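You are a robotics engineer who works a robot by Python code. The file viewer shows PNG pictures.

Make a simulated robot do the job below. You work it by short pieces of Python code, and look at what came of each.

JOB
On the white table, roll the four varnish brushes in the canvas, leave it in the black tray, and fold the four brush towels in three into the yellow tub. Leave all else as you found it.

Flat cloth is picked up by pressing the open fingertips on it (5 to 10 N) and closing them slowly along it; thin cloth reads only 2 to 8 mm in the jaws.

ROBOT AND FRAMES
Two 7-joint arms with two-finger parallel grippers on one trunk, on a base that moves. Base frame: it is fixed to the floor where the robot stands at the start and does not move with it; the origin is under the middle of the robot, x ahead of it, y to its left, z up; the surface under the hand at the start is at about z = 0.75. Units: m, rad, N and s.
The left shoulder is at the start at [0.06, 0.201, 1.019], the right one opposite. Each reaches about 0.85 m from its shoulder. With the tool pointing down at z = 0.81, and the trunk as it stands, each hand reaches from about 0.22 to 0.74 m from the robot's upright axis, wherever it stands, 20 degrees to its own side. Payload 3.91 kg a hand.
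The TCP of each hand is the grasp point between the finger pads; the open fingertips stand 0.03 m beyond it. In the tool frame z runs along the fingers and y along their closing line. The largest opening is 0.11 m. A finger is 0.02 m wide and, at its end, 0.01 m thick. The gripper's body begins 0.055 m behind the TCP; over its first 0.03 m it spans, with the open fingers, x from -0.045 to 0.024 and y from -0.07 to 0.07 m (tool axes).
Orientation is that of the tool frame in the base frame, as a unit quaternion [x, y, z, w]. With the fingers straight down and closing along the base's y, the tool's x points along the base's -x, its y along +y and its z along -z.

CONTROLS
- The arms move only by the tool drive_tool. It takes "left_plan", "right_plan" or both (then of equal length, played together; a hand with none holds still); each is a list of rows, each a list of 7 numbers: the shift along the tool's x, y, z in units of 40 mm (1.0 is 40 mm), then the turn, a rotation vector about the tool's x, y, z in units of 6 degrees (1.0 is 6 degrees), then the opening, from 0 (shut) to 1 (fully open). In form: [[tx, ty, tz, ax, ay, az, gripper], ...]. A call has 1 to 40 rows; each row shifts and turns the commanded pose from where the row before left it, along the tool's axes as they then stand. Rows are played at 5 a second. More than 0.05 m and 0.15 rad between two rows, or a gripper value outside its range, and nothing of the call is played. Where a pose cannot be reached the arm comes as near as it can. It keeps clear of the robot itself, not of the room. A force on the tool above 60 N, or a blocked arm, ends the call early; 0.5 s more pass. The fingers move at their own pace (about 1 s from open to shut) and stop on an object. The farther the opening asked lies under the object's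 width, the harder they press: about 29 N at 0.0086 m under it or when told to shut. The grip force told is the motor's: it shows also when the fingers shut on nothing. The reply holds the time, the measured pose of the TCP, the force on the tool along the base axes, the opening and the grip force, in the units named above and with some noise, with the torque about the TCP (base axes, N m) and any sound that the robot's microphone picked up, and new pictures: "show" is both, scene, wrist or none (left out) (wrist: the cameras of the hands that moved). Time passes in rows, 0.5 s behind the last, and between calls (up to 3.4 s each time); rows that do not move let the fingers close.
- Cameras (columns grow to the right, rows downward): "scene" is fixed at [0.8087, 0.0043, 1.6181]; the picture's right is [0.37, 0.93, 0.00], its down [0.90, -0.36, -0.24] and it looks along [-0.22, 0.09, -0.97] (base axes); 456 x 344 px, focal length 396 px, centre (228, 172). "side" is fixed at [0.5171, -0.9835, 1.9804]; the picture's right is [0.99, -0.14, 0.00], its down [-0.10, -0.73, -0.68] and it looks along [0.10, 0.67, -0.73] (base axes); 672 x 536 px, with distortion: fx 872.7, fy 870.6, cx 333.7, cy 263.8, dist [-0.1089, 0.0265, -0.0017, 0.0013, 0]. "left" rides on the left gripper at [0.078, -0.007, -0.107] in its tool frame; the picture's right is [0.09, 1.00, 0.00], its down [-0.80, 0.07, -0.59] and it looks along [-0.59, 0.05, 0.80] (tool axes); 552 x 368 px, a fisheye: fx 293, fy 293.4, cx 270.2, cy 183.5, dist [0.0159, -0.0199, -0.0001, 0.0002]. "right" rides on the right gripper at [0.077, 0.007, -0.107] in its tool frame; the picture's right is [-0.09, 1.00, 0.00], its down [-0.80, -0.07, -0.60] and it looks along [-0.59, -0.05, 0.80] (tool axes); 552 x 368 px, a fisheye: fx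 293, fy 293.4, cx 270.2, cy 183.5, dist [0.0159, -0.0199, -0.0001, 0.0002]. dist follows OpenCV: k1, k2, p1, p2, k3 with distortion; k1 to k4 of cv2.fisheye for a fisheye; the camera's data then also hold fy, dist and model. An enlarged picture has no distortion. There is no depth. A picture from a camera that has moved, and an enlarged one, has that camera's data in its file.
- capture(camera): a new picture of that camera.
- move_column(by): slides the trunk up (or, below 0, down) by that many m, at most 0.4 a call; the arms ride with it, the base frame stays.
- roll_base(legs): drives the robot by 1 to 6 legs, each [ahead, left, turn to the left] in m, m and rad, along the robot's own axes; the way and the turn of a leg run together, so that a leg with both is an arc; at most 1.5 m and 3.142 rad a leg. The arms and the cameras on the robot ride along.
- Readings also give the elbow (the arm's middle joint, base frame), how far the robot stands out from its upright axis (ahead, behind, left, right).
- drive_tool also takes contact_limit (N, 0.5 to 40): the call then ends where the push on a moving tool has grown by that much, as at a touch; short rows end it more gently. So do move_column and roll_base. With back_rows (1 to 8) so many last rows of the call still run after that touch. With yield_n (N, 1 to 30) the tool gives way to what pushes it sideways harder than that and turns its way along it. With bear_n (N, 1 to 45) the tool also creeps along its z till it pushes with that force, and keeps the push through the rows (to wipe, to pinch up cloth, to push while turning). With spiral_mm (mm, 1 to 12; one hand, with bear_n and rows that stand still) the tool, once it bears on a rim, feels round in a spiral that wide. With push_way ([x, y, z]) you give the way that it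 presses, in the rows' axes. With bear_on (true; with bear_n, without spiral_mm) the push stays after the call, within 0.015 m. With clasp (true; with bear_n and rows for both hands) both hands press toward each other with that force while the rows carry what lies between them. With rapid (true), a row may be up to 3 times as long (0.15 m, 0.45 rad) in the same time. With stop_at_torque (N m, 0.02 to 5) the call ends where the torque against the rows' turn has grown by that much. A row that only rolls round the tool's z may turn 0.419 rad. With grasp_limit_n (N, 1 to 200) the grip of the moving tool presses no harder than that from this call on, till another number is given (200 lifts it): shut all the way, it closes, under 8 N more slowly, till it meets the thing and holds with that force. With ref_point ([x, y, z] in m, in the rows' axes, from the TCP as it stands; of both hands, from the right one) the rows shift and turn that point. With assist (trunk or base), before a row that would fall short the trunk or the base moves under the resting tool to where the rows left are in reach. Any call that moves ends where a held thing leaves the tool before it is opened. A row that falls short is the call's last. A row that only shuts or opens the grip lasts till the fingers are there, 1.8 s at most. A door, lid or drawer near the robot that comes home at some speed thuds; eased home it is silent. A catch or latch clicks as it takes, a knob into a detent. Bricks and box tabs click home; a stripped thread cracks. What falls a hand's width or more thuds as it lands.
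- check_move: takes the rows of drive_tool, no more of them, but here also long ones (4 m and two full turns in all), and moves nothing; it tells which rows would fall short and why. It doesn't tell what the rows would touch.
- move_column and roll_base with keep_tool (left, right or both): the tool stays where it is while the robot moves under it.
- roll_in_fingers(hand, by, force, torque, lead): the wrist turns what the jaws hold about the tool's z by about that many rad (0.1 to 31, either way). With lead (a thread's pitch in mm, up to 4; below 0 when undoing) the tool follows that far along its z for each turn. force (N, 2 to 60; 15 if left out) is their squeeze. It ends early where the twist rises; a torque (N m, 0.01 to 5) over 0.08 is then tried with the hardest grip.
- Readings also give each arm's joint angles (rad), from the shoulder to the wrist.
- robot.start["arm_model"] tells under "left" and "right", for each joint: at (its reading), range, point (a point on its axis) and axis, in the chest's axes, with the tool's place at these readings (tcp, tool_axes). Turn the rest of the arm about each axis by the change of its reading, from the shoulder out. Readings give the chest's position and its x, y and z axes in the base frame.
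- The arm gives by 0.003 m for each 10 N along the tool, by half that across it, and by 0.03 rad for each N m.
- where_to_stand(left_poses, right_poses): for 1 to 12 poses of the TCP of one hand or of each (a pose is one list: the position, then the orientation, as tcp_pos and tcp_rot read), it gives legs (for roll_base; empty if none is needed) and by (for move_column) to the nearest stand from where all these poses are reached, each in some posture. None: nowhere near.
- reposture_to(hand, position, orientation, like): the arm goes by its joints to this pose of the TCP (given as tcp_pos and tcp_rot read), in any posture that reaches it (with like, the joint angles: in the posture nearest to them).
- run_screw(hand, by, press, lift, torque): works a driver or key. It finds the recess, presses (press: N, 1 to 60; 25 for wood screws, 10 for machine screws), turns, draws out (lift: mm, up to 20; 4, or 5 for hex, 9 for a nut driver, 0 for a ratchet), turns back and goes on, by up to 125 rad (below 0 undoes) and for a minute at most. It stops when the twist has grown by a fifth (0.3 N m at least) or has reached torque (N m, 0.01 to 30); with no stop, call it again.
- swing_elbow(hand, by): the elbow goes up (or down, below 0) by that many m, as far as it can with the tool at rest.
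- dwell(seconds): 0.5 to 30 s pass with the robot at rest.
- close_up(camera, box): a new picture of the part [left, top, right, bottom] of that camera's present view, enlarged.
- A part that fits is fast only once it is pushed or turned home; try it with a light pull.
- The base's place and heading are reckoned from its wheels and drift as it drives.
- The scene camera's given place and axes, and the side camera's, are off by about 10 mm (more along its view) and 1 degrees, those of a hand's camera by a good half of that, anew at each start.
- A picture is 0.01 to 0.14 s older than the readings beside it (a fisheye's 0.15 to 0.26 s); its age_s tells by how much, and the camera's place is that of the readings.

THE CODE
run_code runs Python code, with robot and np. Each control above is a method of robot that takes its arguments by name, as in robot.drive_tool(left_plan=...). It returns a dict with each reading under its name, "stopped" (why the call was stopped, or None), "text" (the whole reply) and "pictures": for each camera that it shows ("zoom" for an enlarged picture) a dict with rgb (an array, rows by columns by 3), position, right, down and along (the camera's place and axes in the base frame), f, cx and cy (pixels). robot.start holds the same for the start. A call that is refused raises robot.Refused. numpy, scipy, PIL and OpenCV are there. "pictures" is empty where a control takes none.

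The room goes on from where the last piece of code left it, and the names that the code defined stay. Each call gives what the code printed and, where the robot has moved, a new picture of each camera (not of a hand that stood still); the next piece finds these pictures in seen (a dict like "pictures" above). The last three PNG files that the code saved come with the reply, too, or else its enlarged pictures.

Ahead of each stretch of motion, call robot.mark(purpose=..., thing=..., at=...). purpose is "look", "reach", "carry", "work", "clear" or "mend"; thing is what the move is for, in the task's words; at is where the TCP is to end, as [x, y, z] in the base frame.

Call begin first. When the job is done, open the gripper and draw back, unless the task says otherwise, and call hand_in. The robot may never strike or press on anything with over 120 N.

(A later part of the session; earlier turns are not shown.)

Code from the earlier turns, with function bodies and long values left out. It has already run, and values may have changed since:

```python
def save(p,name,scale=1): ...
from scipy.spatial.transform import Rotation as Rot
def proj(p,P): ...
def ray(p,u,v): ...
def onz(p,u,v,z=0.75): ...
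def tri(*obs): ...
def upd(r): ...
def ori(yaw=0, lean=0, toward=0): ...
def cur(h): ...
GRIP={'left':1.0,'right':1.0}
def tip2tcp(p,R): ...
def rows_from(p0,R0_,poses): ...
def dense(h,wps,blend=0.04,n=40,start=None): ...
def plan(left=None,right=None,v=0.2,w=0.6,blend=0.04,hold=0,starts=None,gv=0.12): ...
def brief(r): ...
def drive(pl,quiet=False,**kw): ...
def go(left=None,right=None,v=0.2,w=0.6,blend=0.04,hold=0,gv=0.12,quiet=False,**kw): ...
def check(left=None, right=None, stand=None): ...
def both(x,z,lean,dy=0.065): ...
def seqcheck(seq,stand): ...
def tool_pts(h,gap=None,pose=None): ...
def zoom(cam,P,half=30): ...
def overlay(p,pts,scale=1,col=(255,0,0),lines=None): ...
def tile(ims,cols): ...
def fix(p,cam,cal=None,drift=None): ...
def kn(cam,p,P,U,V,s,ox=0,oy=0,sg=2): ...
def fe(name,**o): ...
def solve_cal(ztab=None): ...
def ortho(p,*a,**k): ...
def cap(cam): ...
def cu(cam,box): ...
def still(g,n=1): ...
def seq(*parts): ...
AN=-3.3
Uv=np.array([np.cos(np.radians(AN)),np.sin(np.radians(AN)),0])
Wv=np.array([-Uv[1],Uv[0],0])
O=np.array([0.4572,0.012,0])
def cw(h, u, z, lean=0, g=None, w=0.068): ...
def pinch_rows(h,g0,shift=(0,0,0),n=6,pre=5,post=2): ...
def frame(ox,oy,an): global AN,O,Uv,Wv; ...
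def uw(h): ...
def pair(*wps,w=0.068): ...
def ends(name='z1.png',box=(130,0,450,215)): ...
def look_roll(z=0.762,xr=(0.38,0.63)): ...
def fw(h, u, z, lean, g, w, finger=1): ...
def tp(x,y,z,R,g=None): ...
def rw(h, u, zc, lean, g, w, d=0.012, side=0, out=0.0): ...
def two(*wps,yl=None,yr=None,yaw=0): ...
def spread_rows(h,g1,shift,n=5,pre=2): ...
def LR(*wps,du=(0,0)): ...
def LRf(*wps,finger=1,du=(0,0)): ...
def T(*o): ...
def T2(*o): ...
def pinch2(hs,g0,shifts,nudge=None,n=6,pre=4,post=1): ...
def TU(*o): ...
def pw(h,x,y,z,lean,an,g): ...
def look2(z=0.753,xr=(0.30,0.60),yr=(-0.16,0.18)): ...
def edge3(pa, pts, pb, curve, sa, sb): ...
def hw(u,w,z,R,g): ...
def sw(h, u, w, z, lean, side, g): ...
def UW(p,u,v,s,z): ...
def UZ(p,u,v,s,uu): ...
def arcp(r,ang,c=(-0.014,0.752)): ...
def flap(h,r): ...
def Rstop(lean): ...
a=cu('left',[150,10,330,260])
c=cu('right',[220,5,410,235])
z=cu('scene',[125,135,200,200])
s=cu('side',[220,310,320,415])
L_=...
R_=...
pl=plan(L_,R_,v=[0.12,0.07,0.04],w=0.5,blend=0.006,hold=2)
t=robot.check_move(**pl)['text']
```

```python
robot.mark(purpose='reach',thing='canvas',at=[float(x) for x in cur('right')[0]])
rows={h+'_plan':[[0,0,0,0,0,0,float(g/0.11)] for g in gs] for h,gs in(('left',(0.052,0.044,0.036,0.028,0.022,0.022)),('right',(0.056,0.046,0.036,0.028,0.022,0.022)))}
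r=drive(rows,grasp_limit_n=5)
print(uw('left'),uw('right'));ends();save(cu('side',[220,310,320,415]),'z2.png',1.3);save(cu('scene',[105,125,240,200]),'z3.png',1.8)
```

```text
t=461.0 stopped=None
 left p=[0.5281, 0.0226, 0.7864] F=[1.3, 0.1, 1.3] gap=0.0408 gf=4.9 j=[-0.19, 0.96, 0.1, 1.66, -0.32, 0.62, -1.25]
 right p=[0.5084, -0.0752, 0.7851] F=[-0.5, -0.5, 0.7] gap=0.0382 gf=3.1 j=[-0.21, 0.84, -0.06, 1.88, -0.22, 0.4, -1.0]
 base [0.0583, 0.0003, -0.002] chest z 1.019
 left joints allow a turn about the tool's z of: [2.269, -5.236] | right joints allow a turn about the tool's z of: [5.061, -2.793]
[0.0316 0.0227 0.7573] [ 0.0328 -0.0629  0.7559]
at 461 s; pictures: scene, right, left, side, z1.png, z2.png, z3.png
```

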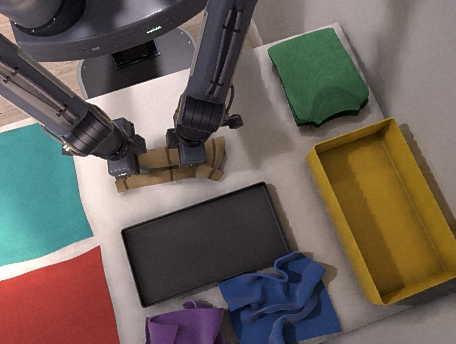

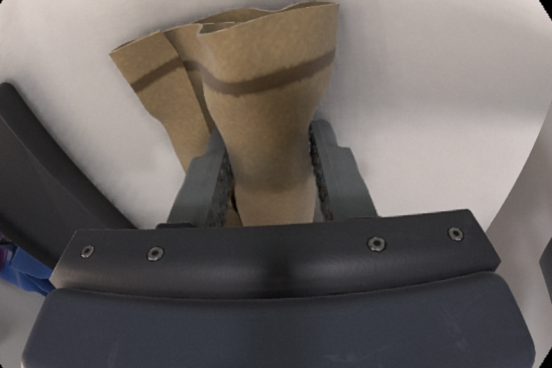

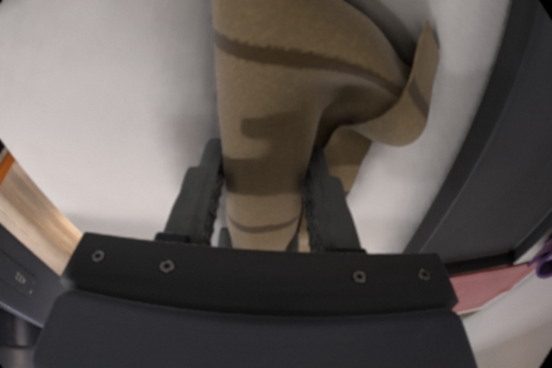

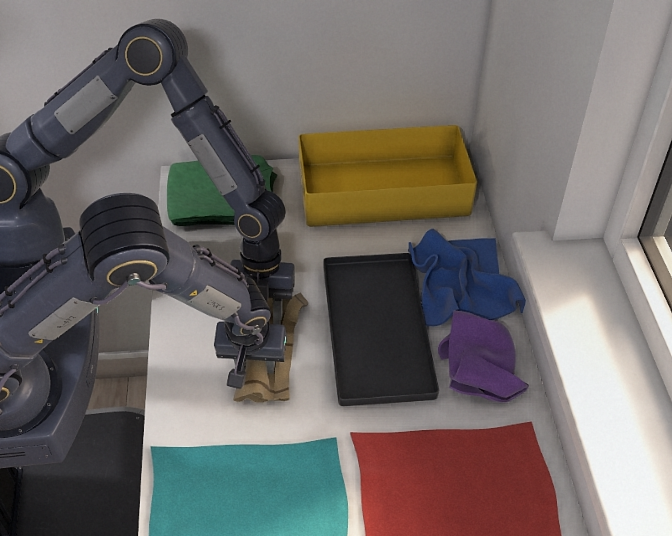

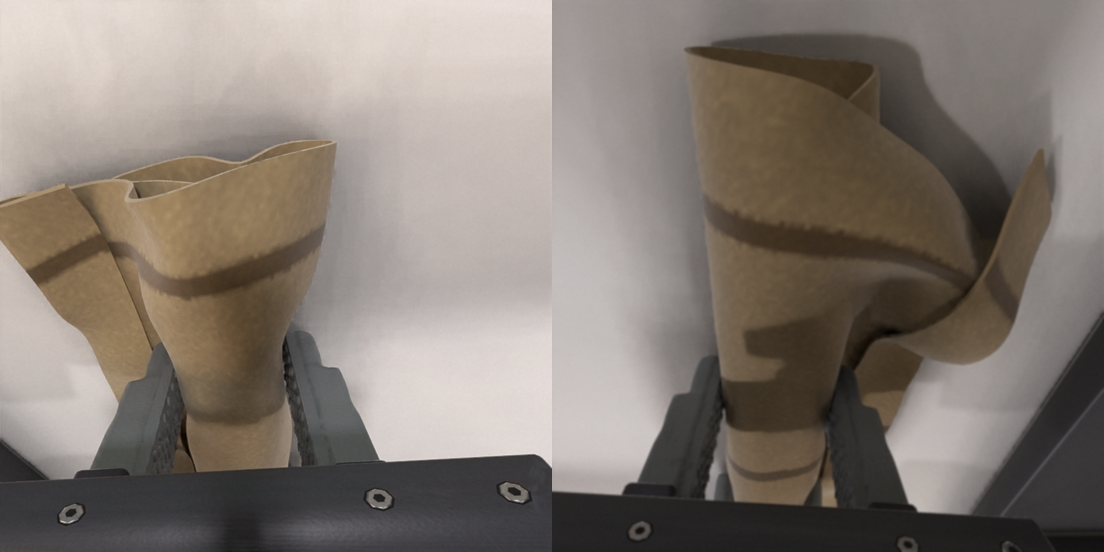

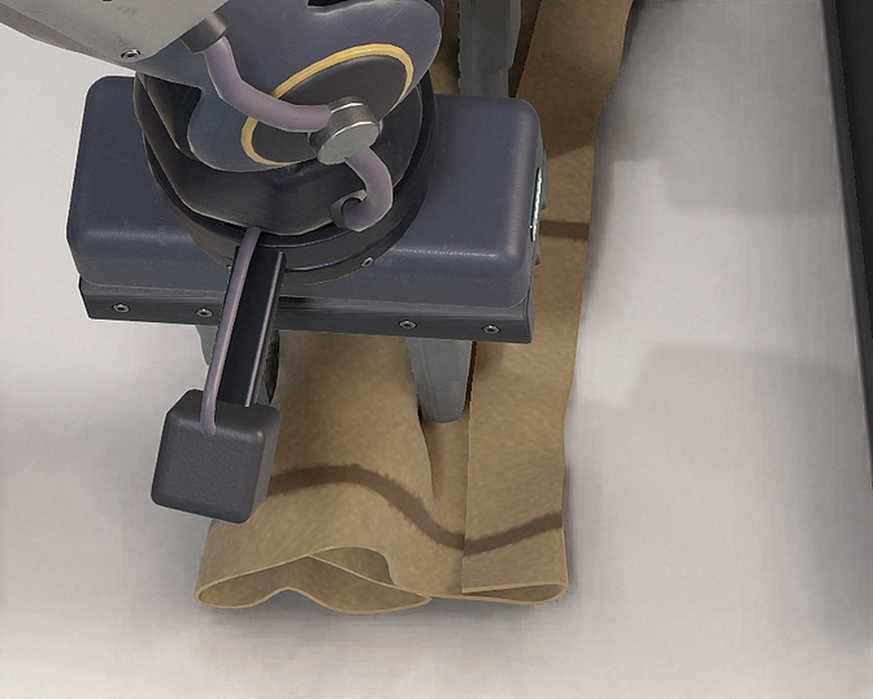

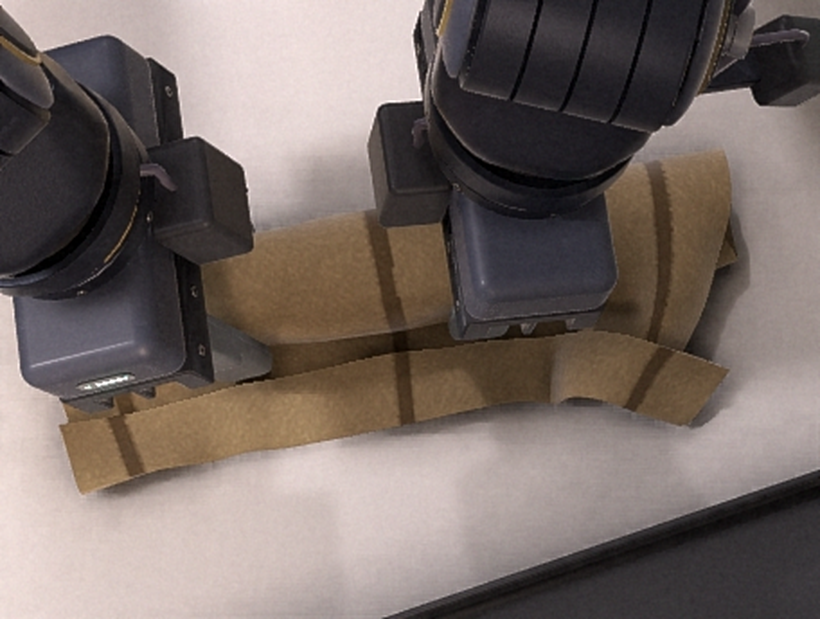

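```python
P0={h:cur(h) for h in('left','right')}
C0=O+0.032*Uv-0.003*Wv+[0,0,0.7565]; AN0=AN; W0=Wv.copy()
def rigid(h,x,y,z,an,lean=0,g=0.022):
    # carry both hands as one body: C0 -> (x,y,z), axis heading an, tilt about the roll's axis
    Q=Rot.from_euler('z',an-AN0,degrees=True)*Rot.from_rotvec(W0*np.radians(lean))
    p,R=P0[h];return (np.array([x,y,z])+Q.apply(p-C0),Q*R,g)
print(C0)
wps=[(C0[0]+0.004,C0[1],0.785,-12,0),(C0[0]+0.02,C0[1]+0.004,0.838,-7,0)]
L_=[rigid('left',*q) for q in wps];R_=[rigid('right',*q) for q in wps]
pl=plan(L_,R_,v=[0.05,0.08],blend=0.01,hold=2)
t=robot.check_move(**pl)['text'];print(t,len(pl['right_plan']));assert 'every row' in t
robot.mark(purpose='carry',thing='canvas',at=[float(x) for x in R_[-1][0]])
r=drive(pl)
ends();save(cu('side',[220,280,330,415]),'z2.png',1.3);save(cu('scene',[105,115,240,200]),'z3.png',1.8)
```

```text
[ 0.52167699 -0.00958762  0.7565    ]
every row is in reach 10
t=462.8 stopped=stopped in row 6 (right hand): the held thing left the tool; the commanded pose is now the measured one
 left p=[0.5388, 0.0249, 0.8405] F=[0.4, 0.1, 0.0] gap=0.0298 gf=0.1 j=[-0.2, 0.85, 0.13, 1.63, -0.28, 0.75, -1.23]
 right p=[0.5238, -0.0743, 0.8401] F=[-0.1, -0.1, 0.1] gap=0.0282 gf=0.1 j=[-0.22, 0.73, -0.01, 1.81, -0.21, 0.59, -1.03]
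 base [0.0583, 0.0003, -0.002] chest z 1.018
 left joints allow a turn about the tool's z of: [2.269, -5.236] | right joints allow a turn about the tool's z of: [5.061, -2.618] | stopped in row 6 (right hand): the held thing left the tool; the commanded pose is now the measured one
at 463 s; pictures: scene, right, left, side, z1.png, z2.png, z3.png
```

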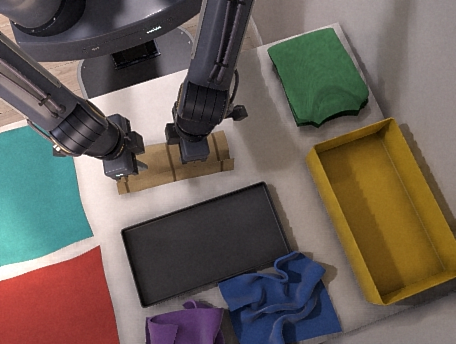

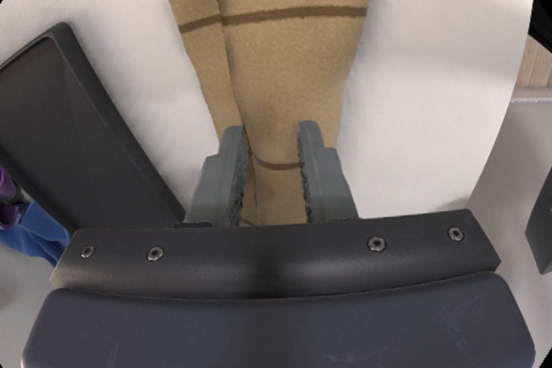

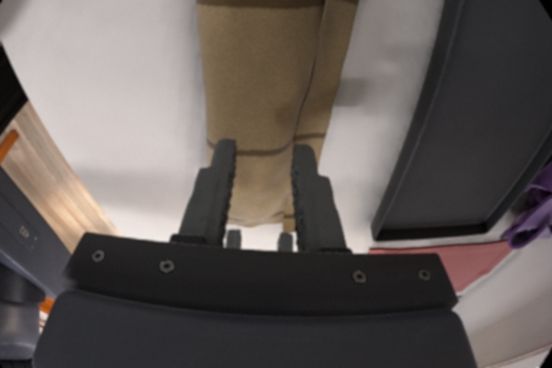

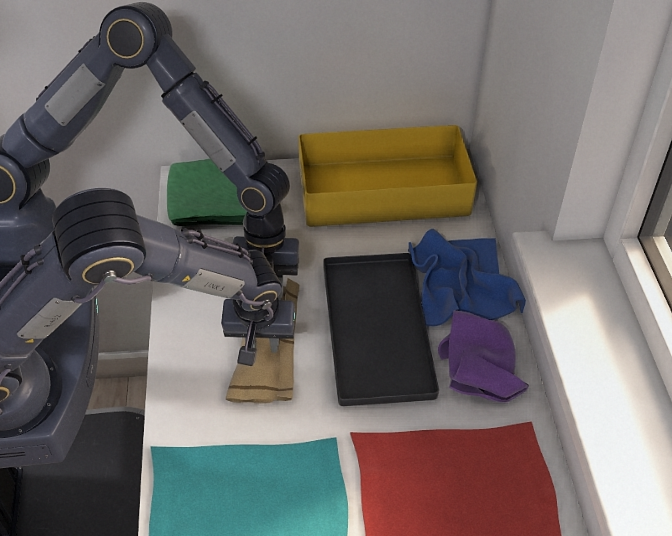

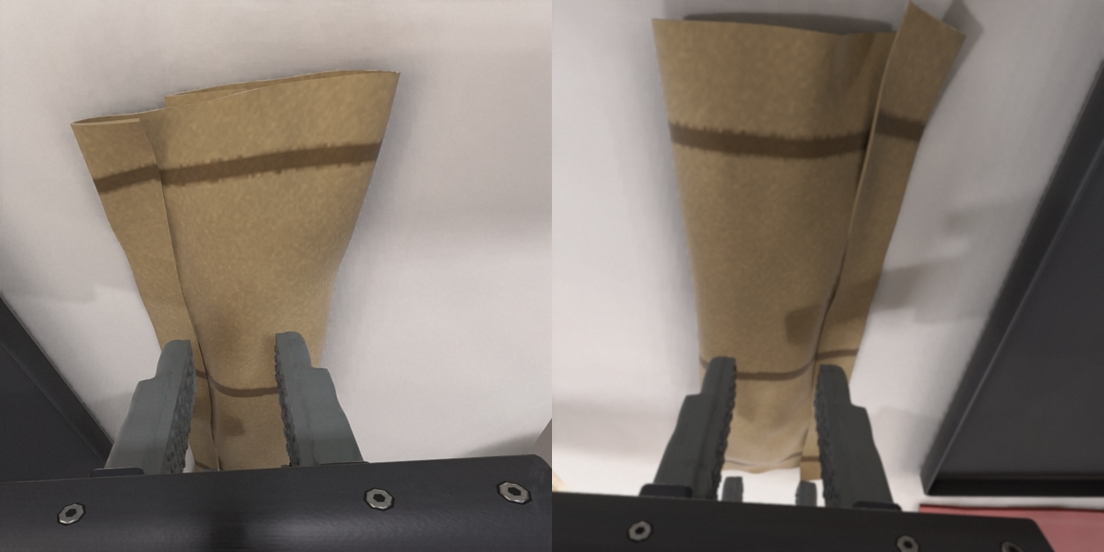

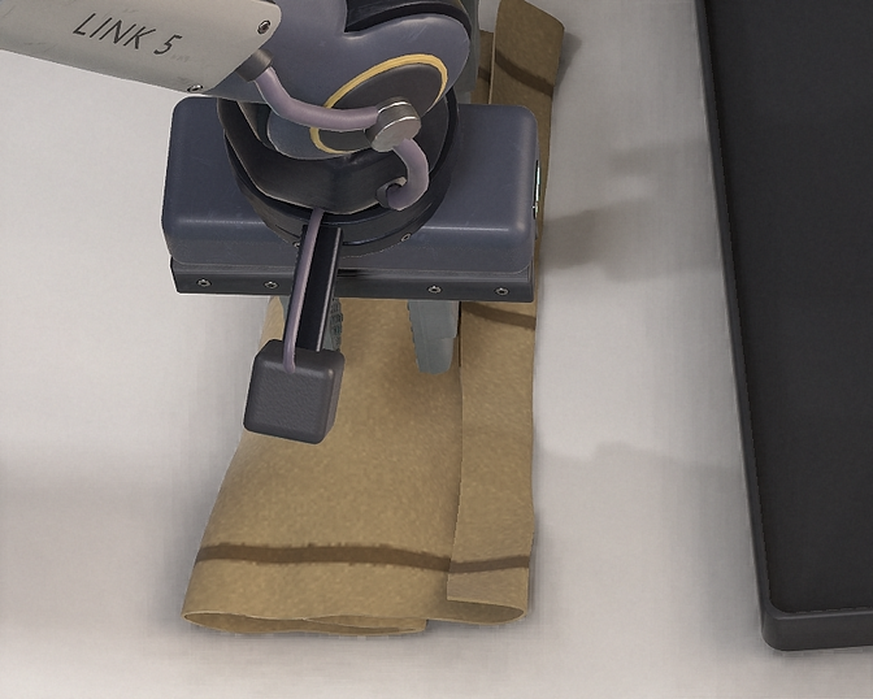

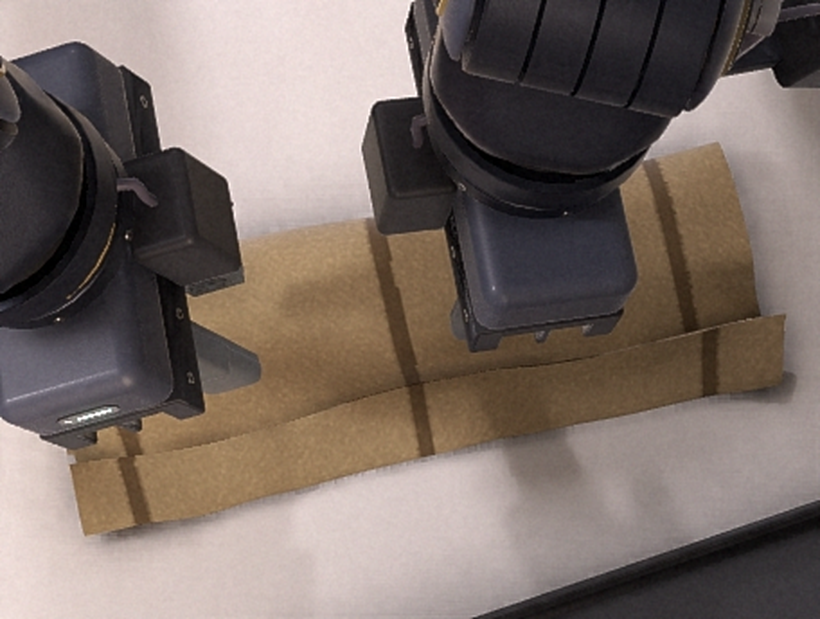

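```python
print(uw('left'),uw('right'))
look2(0.76,(0.42,0.66),(-0.17,0.17))
a=cu('left',[170,0,380,240]);c=cu('right',[160,0,390,235]);z=cu('scene',[105,115,240,200]);s=cu('side',[210,340,310,415]);save(s,'z2.png',1.4)
```

```text
[0.0417 0.0272 0.8114] [ 0.0474 -0.0588  0.8109]
at 463 s; pictures: o1.png, z1.png, z2.png
```

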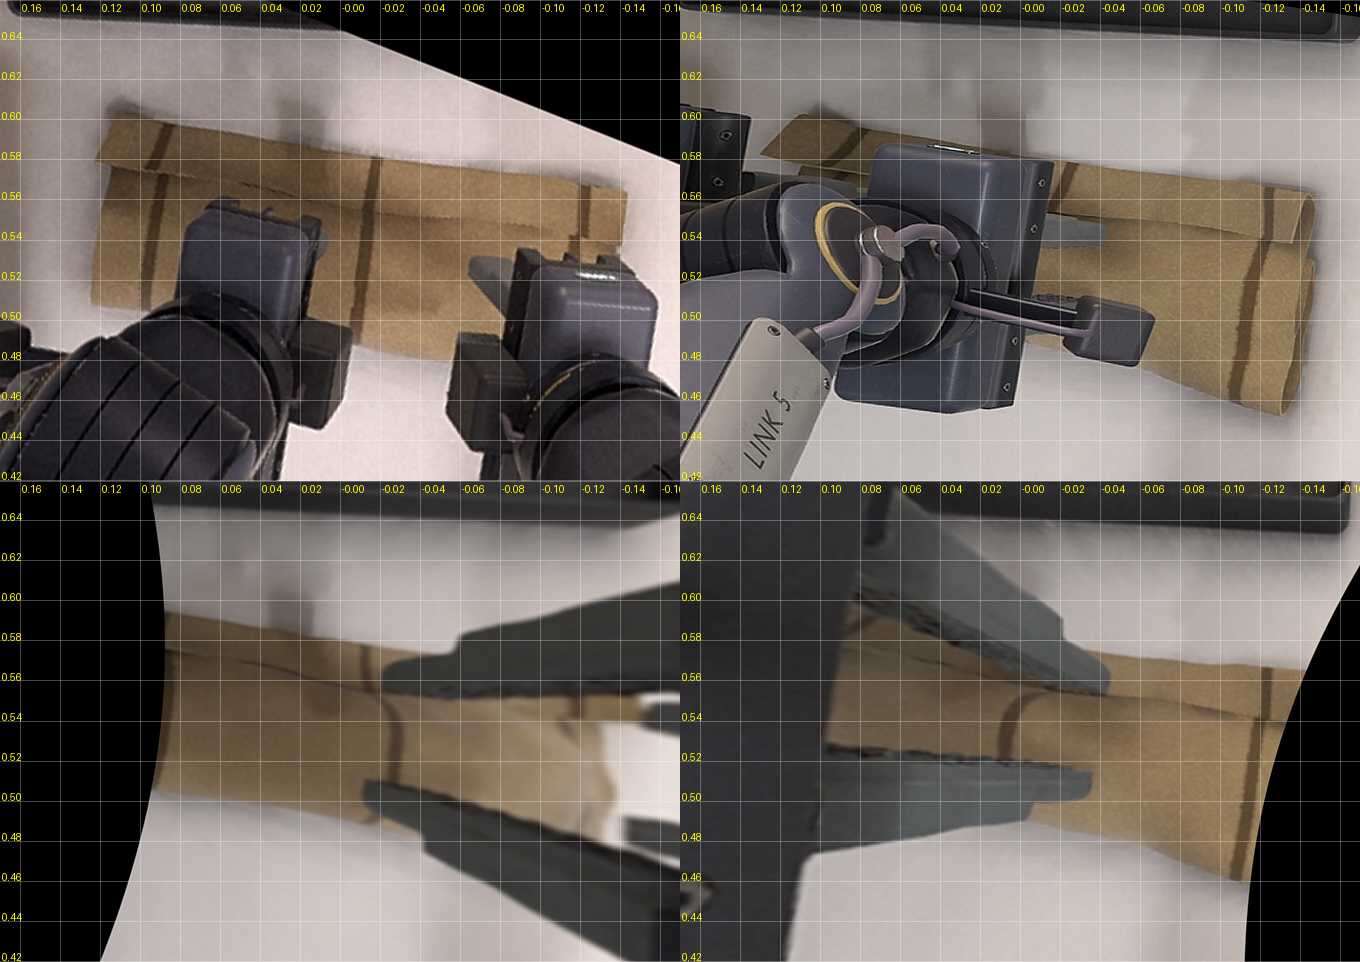

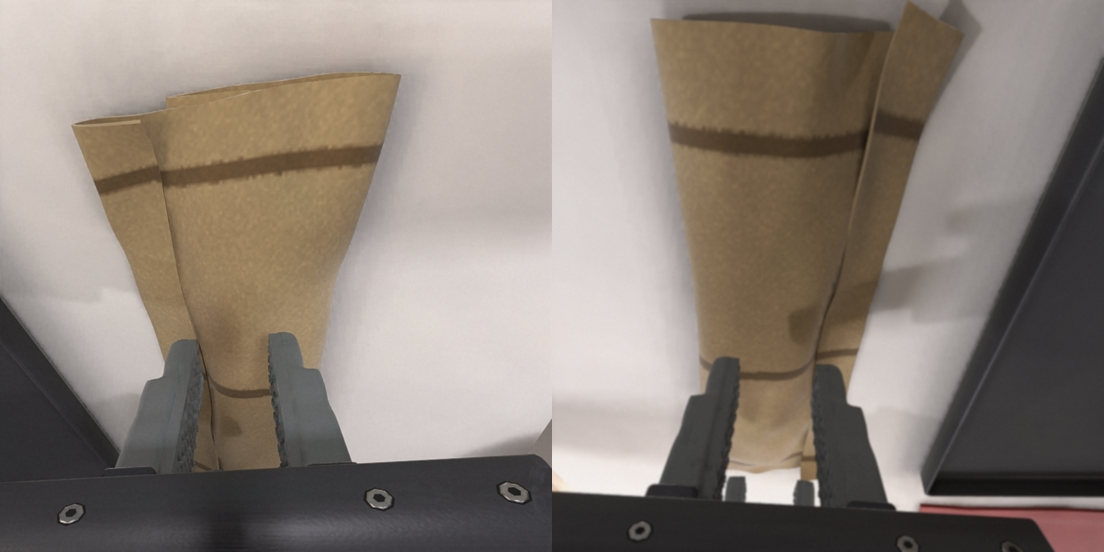

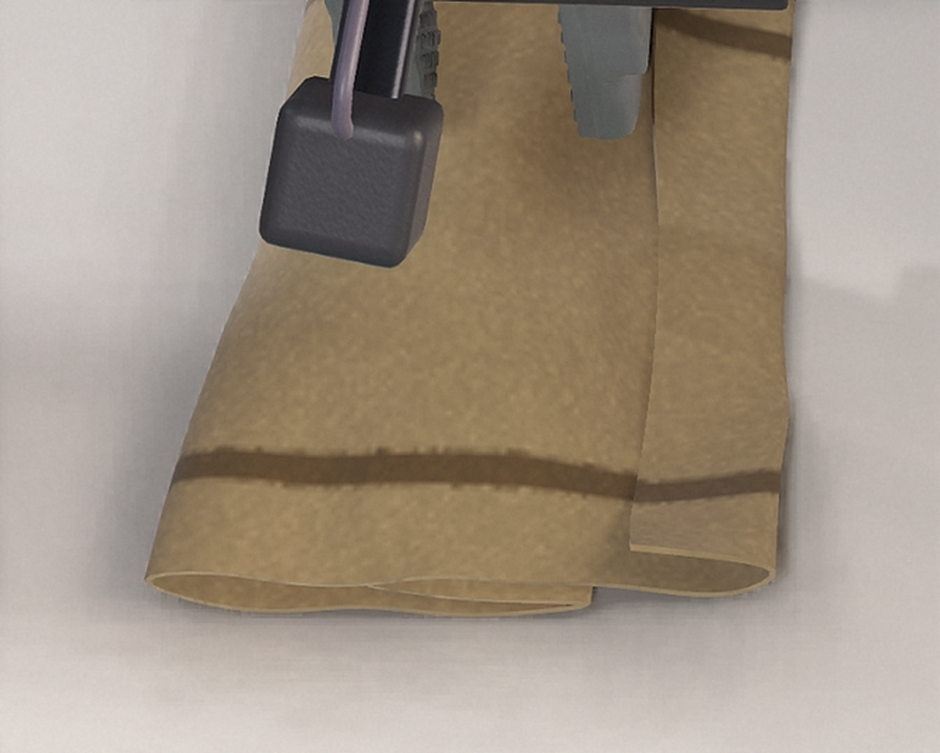

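```python
a=cu('left',[190,110,350,200]);c=cu('right',[210,120,350,210]);save(a,'z1.png',1.7);save(c,'z2.png',1.7);z=cu('scene',[140,135,200,195]);save(z,'z3.png',2)
```

```text
at 463 s; pictures: z1.png, z2.png, z3.png
```

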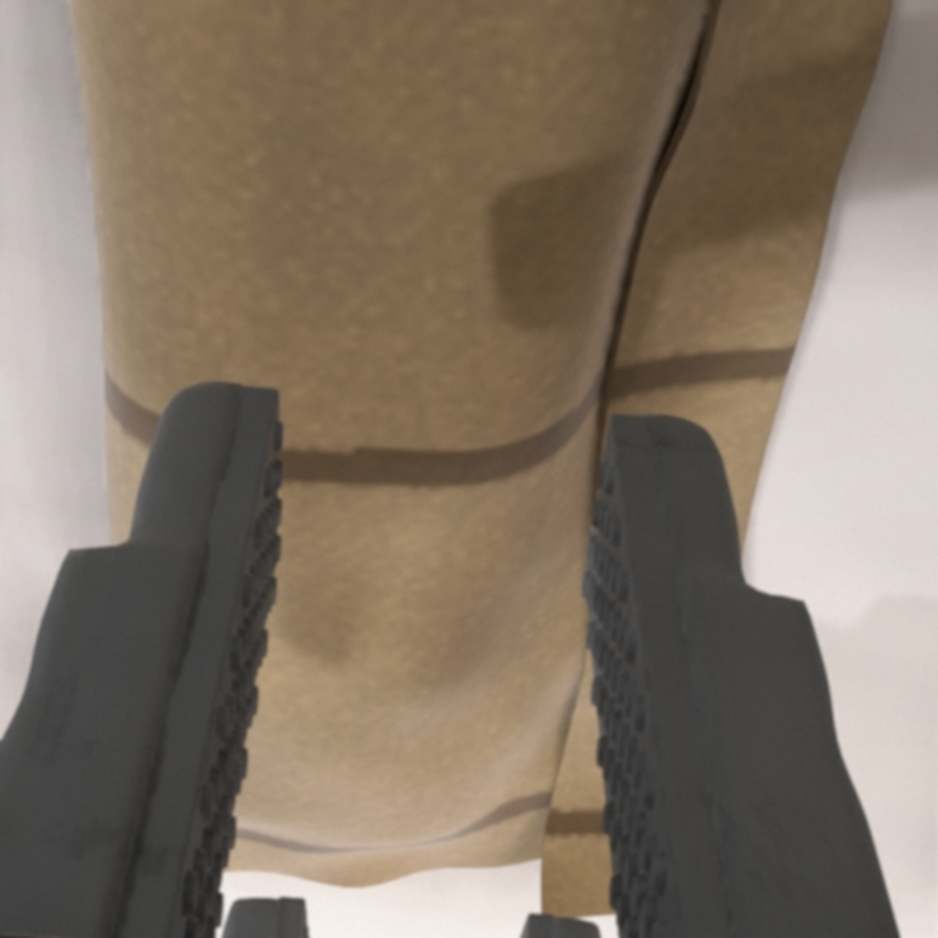

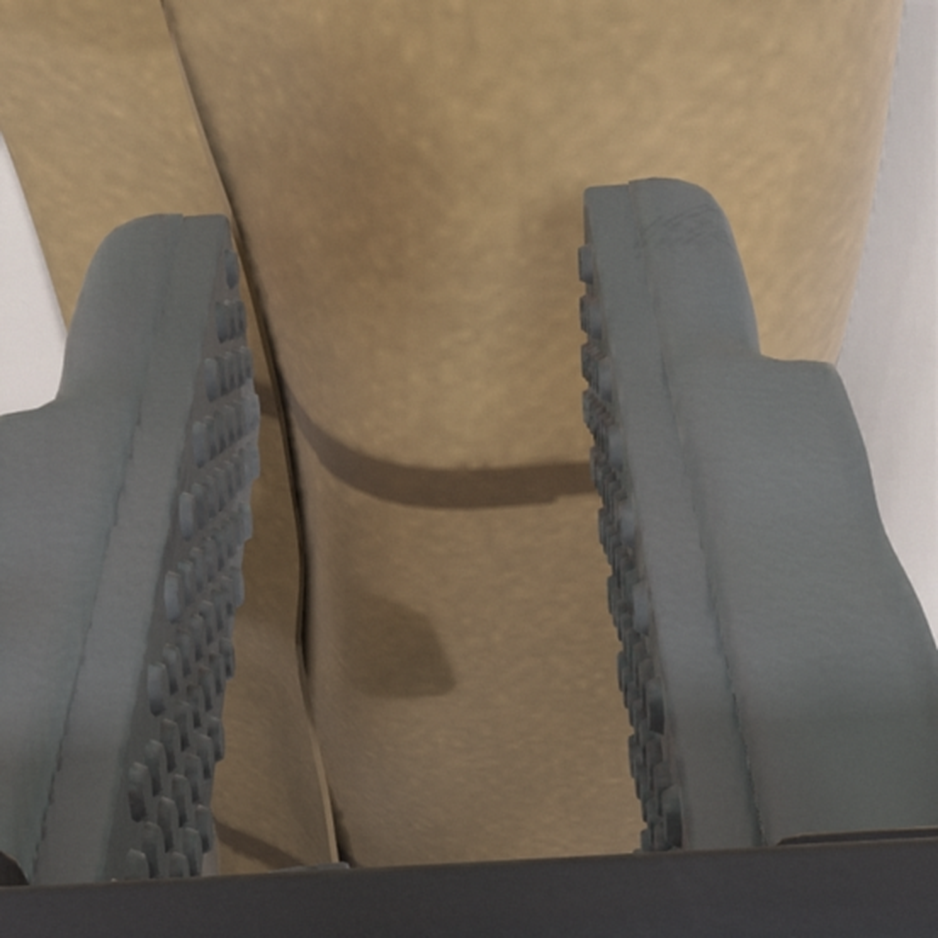

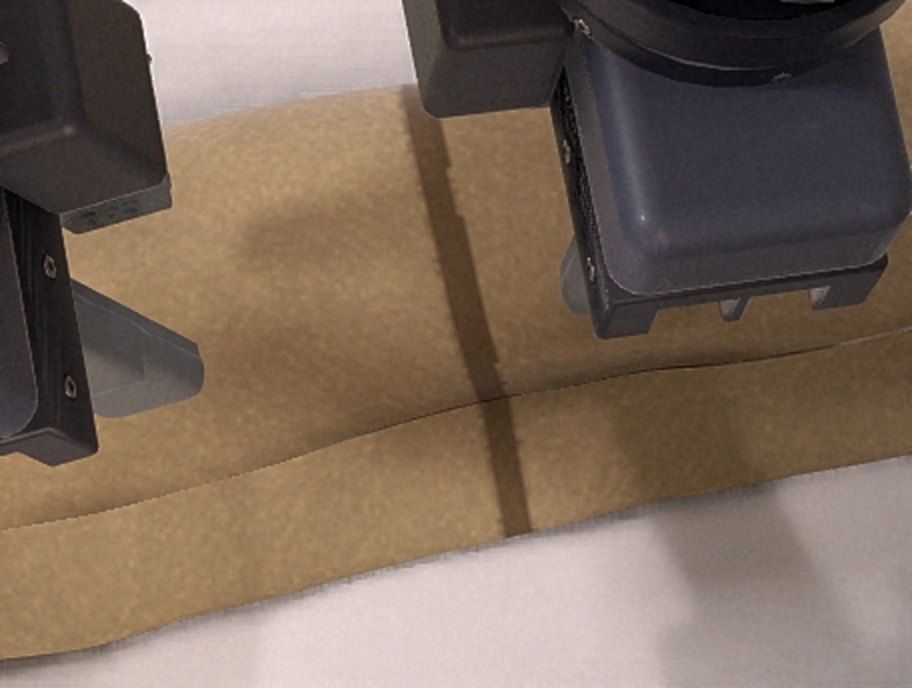

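```python
cv=[(414,86),(428,160),(448,230),(468,310),(484,370),(494,398)]
edge3(a,[(108,392),(130,412),(155,428),(290,466),(360,466),(440,468),(500,462),(550,442),(590,405)],z,cv,1.7,2.0)
print('hem');edge3(a,[(612,382),(700,368),(790,360)],z,[(494,398),(505,465),(517,535)],1.7,2.0)
print('R');edge3(c,[(590,478),(500,487),(420,485),(360,468),(320,440),(298,410)],z,cv,1.7,2.0)
```

```text
[ 0.0013 -0.0066  0.7654] [0.1, 0.1]
[ 0.0048 -0.0061  0.7692] [0.0, 0.0]
[ 0.0083 -0.0058  0.772 ] [0.1, 0.1]
[ 0.026  -0.0041  0.778 ] [0.0, 0.0]
[ 0.0346 -0.0029  0.7779] [0.2, 0.1]
[ 0.0445 -0.002   0.7777] [0.1, 0.1]
[ 0.0519 -0.0013  0.7762] [0.0, 0.0]
[ 0.0582 -0.0008  0.7722] [0.1, 0.0]
[ 6.34e-02 -3.00e-04  7.65e-01] [0.0, 0.0]
hem
[ 6.630e-02 -1.000e-04  7.602e-01] [0.1, 0.0]
[ 7.850e-02 -3.000e-04  7.553e-01] [0.0, 0.0]
[ 9.080e-02 -1.000e-04  7.521e-01] [1.1, 0.6]
R
[ 0.0305 -0.0035  0.7773] [0.1, 0.1]
[ 0.0407 -0.0024  0.7771] [0.1, 0.1]
[ 0.0497 -0.0016  0.7756] [0.2, 0.1]
[ 0.0566 -0.001   0.7719] [0.1, 0.0]
[ 6.140e-02 -7.000e-04  7.668e-01] [0.0, 0.0]
[ 6.410e-02 -3.000e-04  7.613e-01] [0.1, 0.0]
at 463 s; pictures: none, as the robot has not moved
```

```python
GRIP['left']=GRIP['right']=0.2
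L_=[sw('left',0.031,0.056,0.803,0,3,0.078),sw('left',0.030,0.058,0.785,0,2,0.078),sw('left',0.030,0.058,0.7537,0,2,0.078)]
R_=[sw('right',0.033,-0.060,0.803,0,3,0.076),sw('right',0.031,-0.060,0.785,0,2,0.076),sw('right',0.031,-0.060,0.7537,0,2,0.076)]
pl=plan(L_,R_,v=[0.1,0.07,0.04],w=0.5,gv=0.08,blend=0.004,hold=2)
t=robot.check_move(**pl)['text'];print(t,len(pl['right_plan']));assert 'every row' in t
robot.mark(purpose='mend',thing='canvas',at=[float(x) for x in R_[-1][0]])
r=drive(pl,grasp_limit_n=10)
print(uw('left'),uw('right'));ends();save(cu('scene',[105,125,240,200]),'z3.png',1.8)
```

```text
every row is in reach 12
t=465.9 stopped=None
 left p=[0.5326, 0.0515, 0.7837] F=[0.5, 0.1, 0.0] gap=0.0768 gf=0.2 j=[-0.31, 0.96, -0.03, 1.67, -0.45, 0.67, -1.11]
 right p=[0.5085, -0.0664, 0.7839] F=[0.3, -0.3, 0.4] gap=0.0756 gf=0.0 j=[-0.41, 0.91, -0.17, 1.79, -0.31, 0.56, -0.8]
 base [0.0583, 0.0003, -0.002] chest z 1.019
 left joints allow a turn about the tool's z of: [2.269, -2.793] | right joints allow a turn about the tool's z of: [2.793, -2.793]
[0.03   0.0579 0.7537] [ 0.0308 -0.0601  0.7539]
at 466 s; pictures: scene, right, left, side, z1.png, z3.png
```

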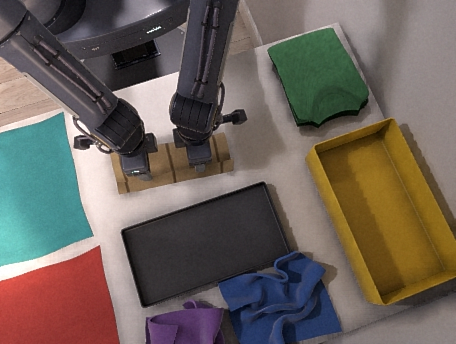

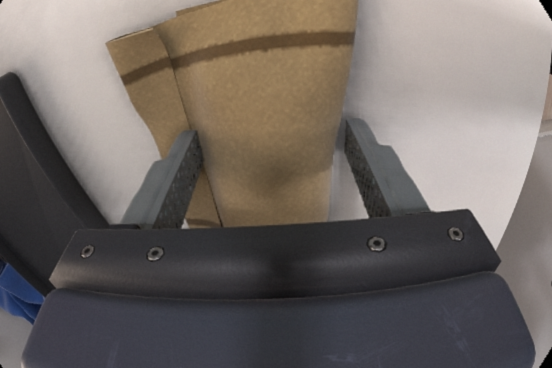

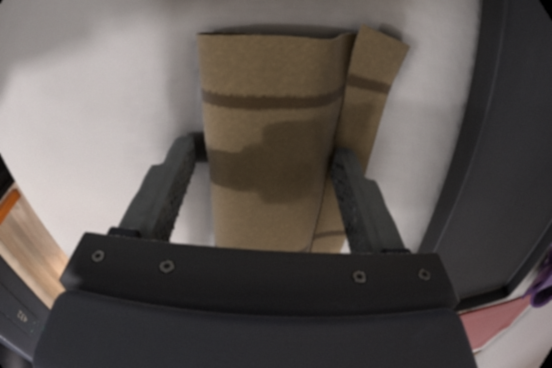

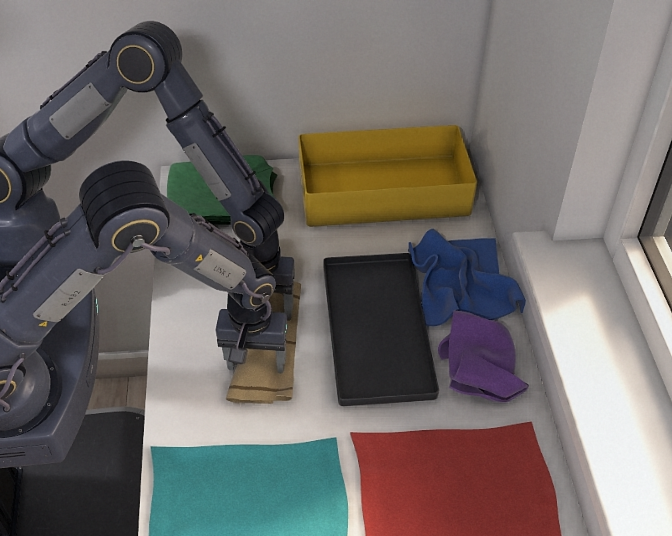

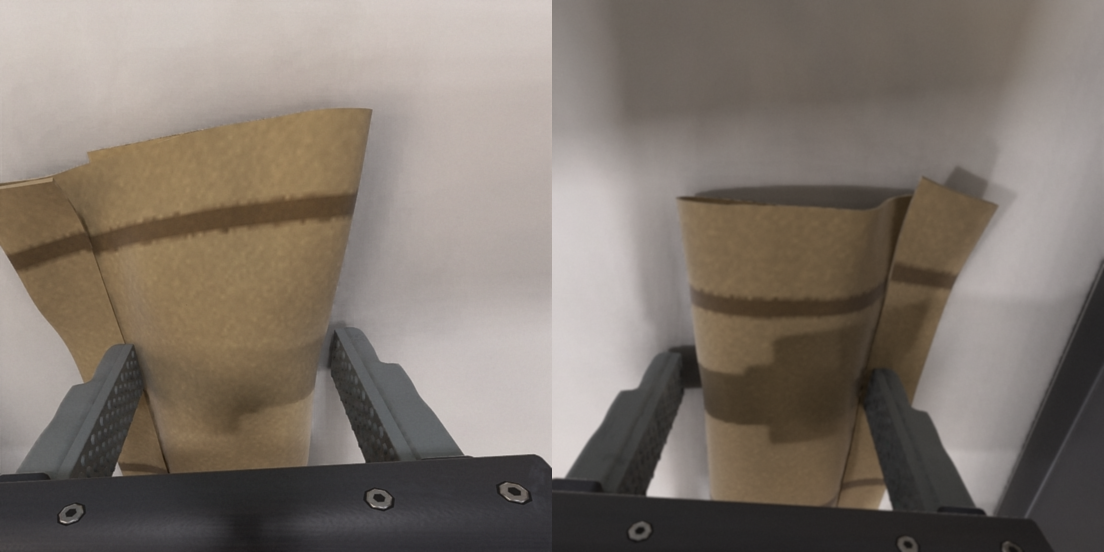

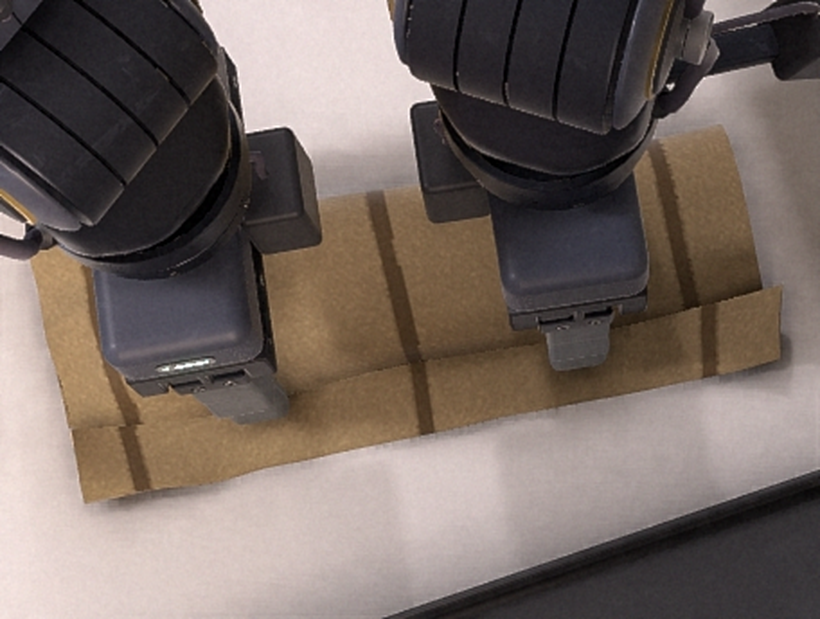

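```python
def closing(h,gs,dz):
    p,R=cur(h);t=R.inv().apply([0,0,dz])/0.04/len(gs)
    return [[float(t[0]),float(t[1]),float(t[2]),0,0,0,float(g/0.11)] for g in gs]
gs=(0.070,0.063,0.056,0.049,0.042,0.035,0.028,0.02)
rows={h+'_plan':closing(h,gs,-0.0009)+still(0,2) for h in('left','right')}
r=drive(rows,grasp_limit_n=10)
print(uw('left'),uw('right'));ends();save(cu('side',[210,310,320,415]),'z2.png',1.3);save(cu('scene',[105,125,240,200]),'z3.png',1.8)
```

```text
t=474.2 stopped=stopped in row 5 (left hand): the held thing left the tool; the commanded pose is now the measured one
 left p=[0.5325, 0.052, 0.7831] F=[0.6, 0.0, 0.5] gap=0.0412 gf=0.1 j=[-0.31, 0.96, -0.03, 1.67, -0.46, 0.66, -1.11]
 right p=[0.5084, -0.0659, 0.7837] F=[0.2, 0.3, 0.0] gap=0.0408 gf=0.1 j=[-0.41, 0.91, -0.18, 1.79, -0.32, 0.56, -0.79]
 base [0.0583, 0.0003, -0.002] chest z 1.018
 left joints allow a turn about the tool's z of: [2.269, -2.793] | right joints allow a turn about the tool's z of: [2.793, -2.793] | stopped in row 5 (left hand): the held thing left the tool; the commanded pose is now the measured one
[0.0298 0.0584 0.7531] [ 0.0307 -0.0598  0.7537]
at 474 s; pictures: scene, right, left, side, z1.png, z2.png, z3.png
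```

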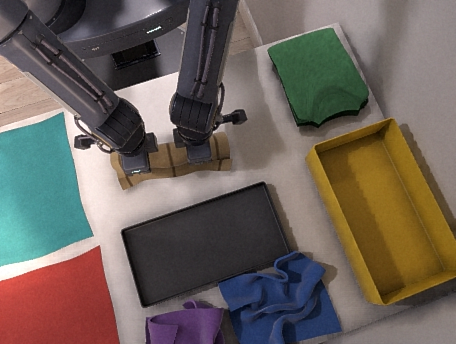

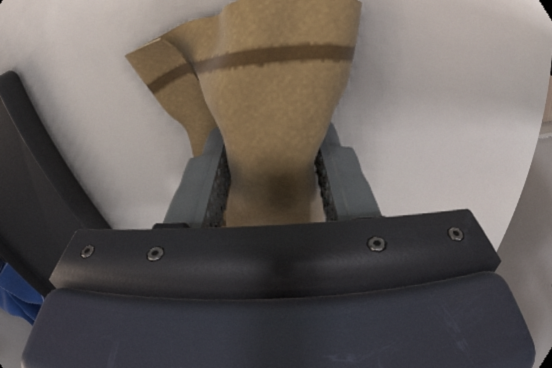

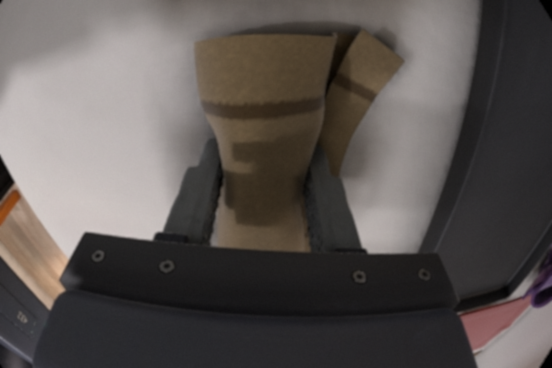

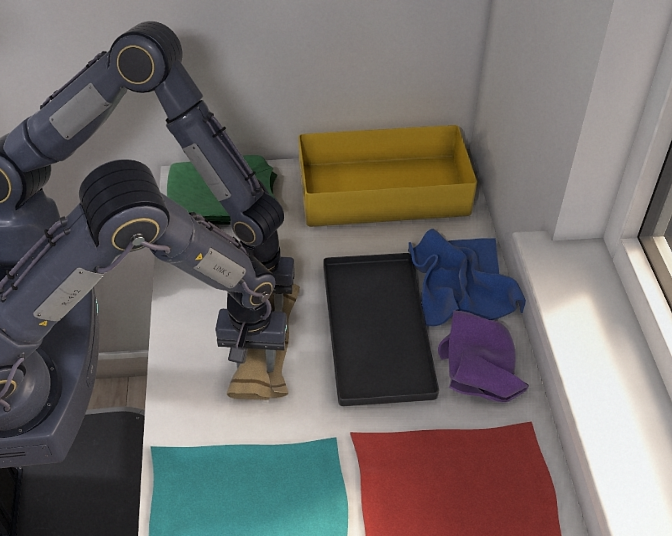

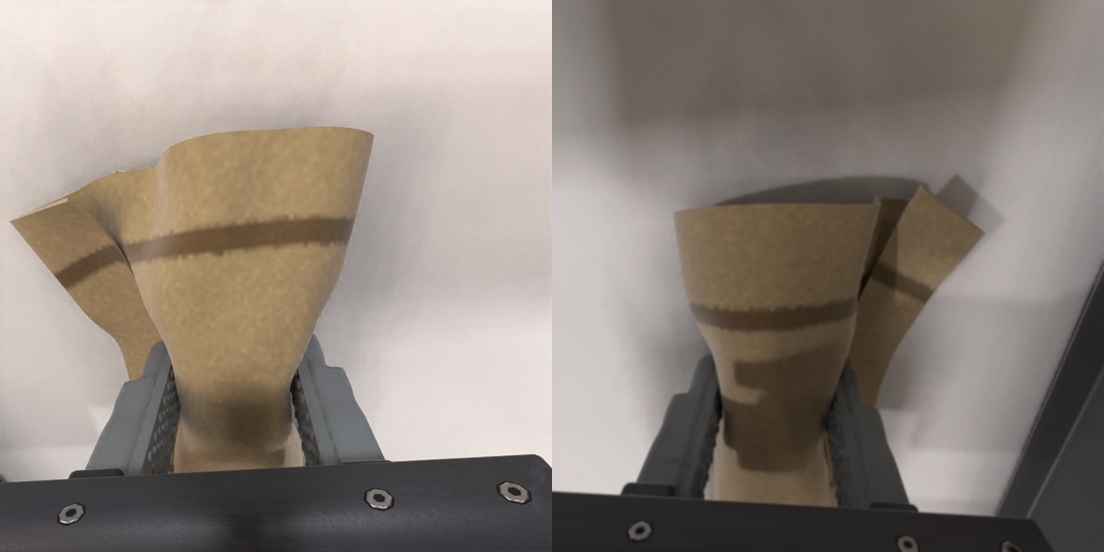

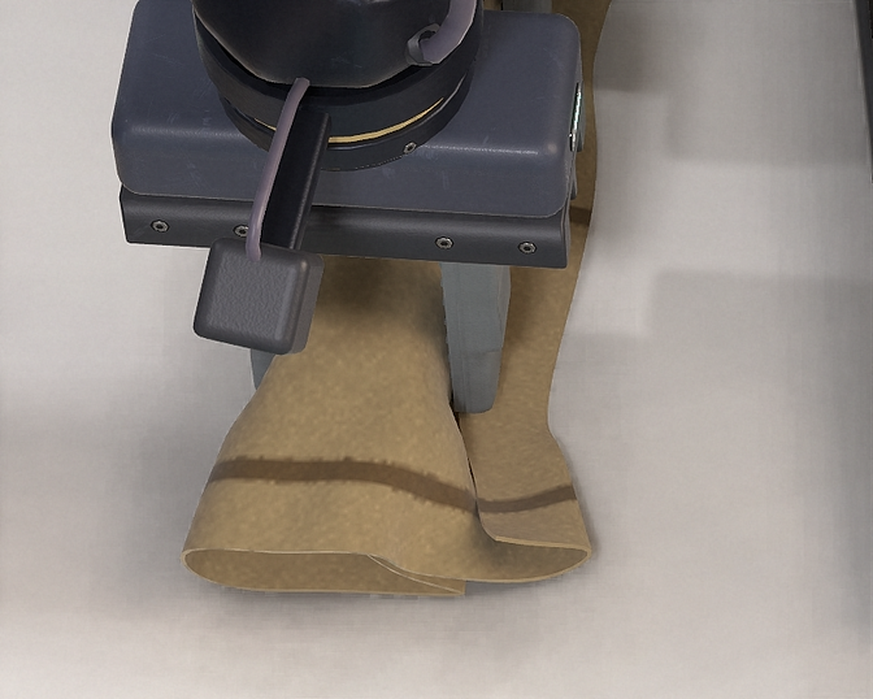

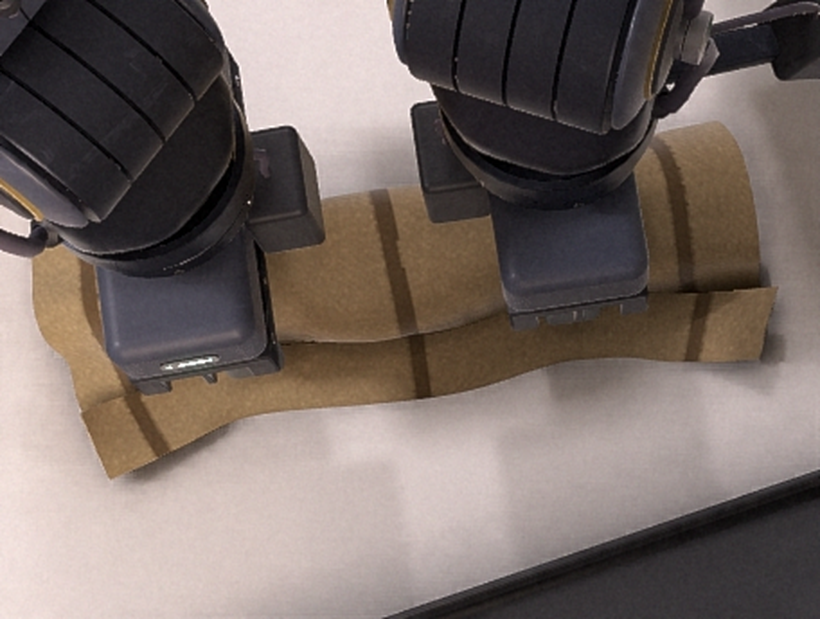

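```python
rows={h+'_plan':still(0,3) for h in('left','right')}
r=drive(rows,grasp_limit_n=10)
print(uw('left'),uw('right'));ends();save(cu('side',[210,310,320,415]),'z2.png',1.3);save(cu('scene',[105,125,240,200]),'z3.png',1.8)
```

```text
t=476.2 stopped=None
 left p=[0.533, 0.0519, 0.7835] F=[0.6, -1.5, 2.2] gap=0.0304 gf=8.4 j=[-0.31, 0.96, -0.03, 1.67, -0.45, 0.67, -1.11]
 right p=[0.5082, -0.0658, 0.7843] F=[0.8, 1.2, 2.1] gap=0.0296 gf=7.9 j=[-0.41, 0.91, -0.18, 1.79, -0.32, 0.56, -0.79]
 base [0.0583, 0.0003, -0.002] chest z 1.019
 left joints allow a turn about the tool's z of: [2.269, -2.793] | right joints allow a turn about the tool's z of: [2.793, -2.793]
[0.0303 0.0583 0.7535] [ 0.0305 -0.0598  0.7543]
at 476 s; pictures: scene, right, left, side, z1.png, z2.png, z3.png
```

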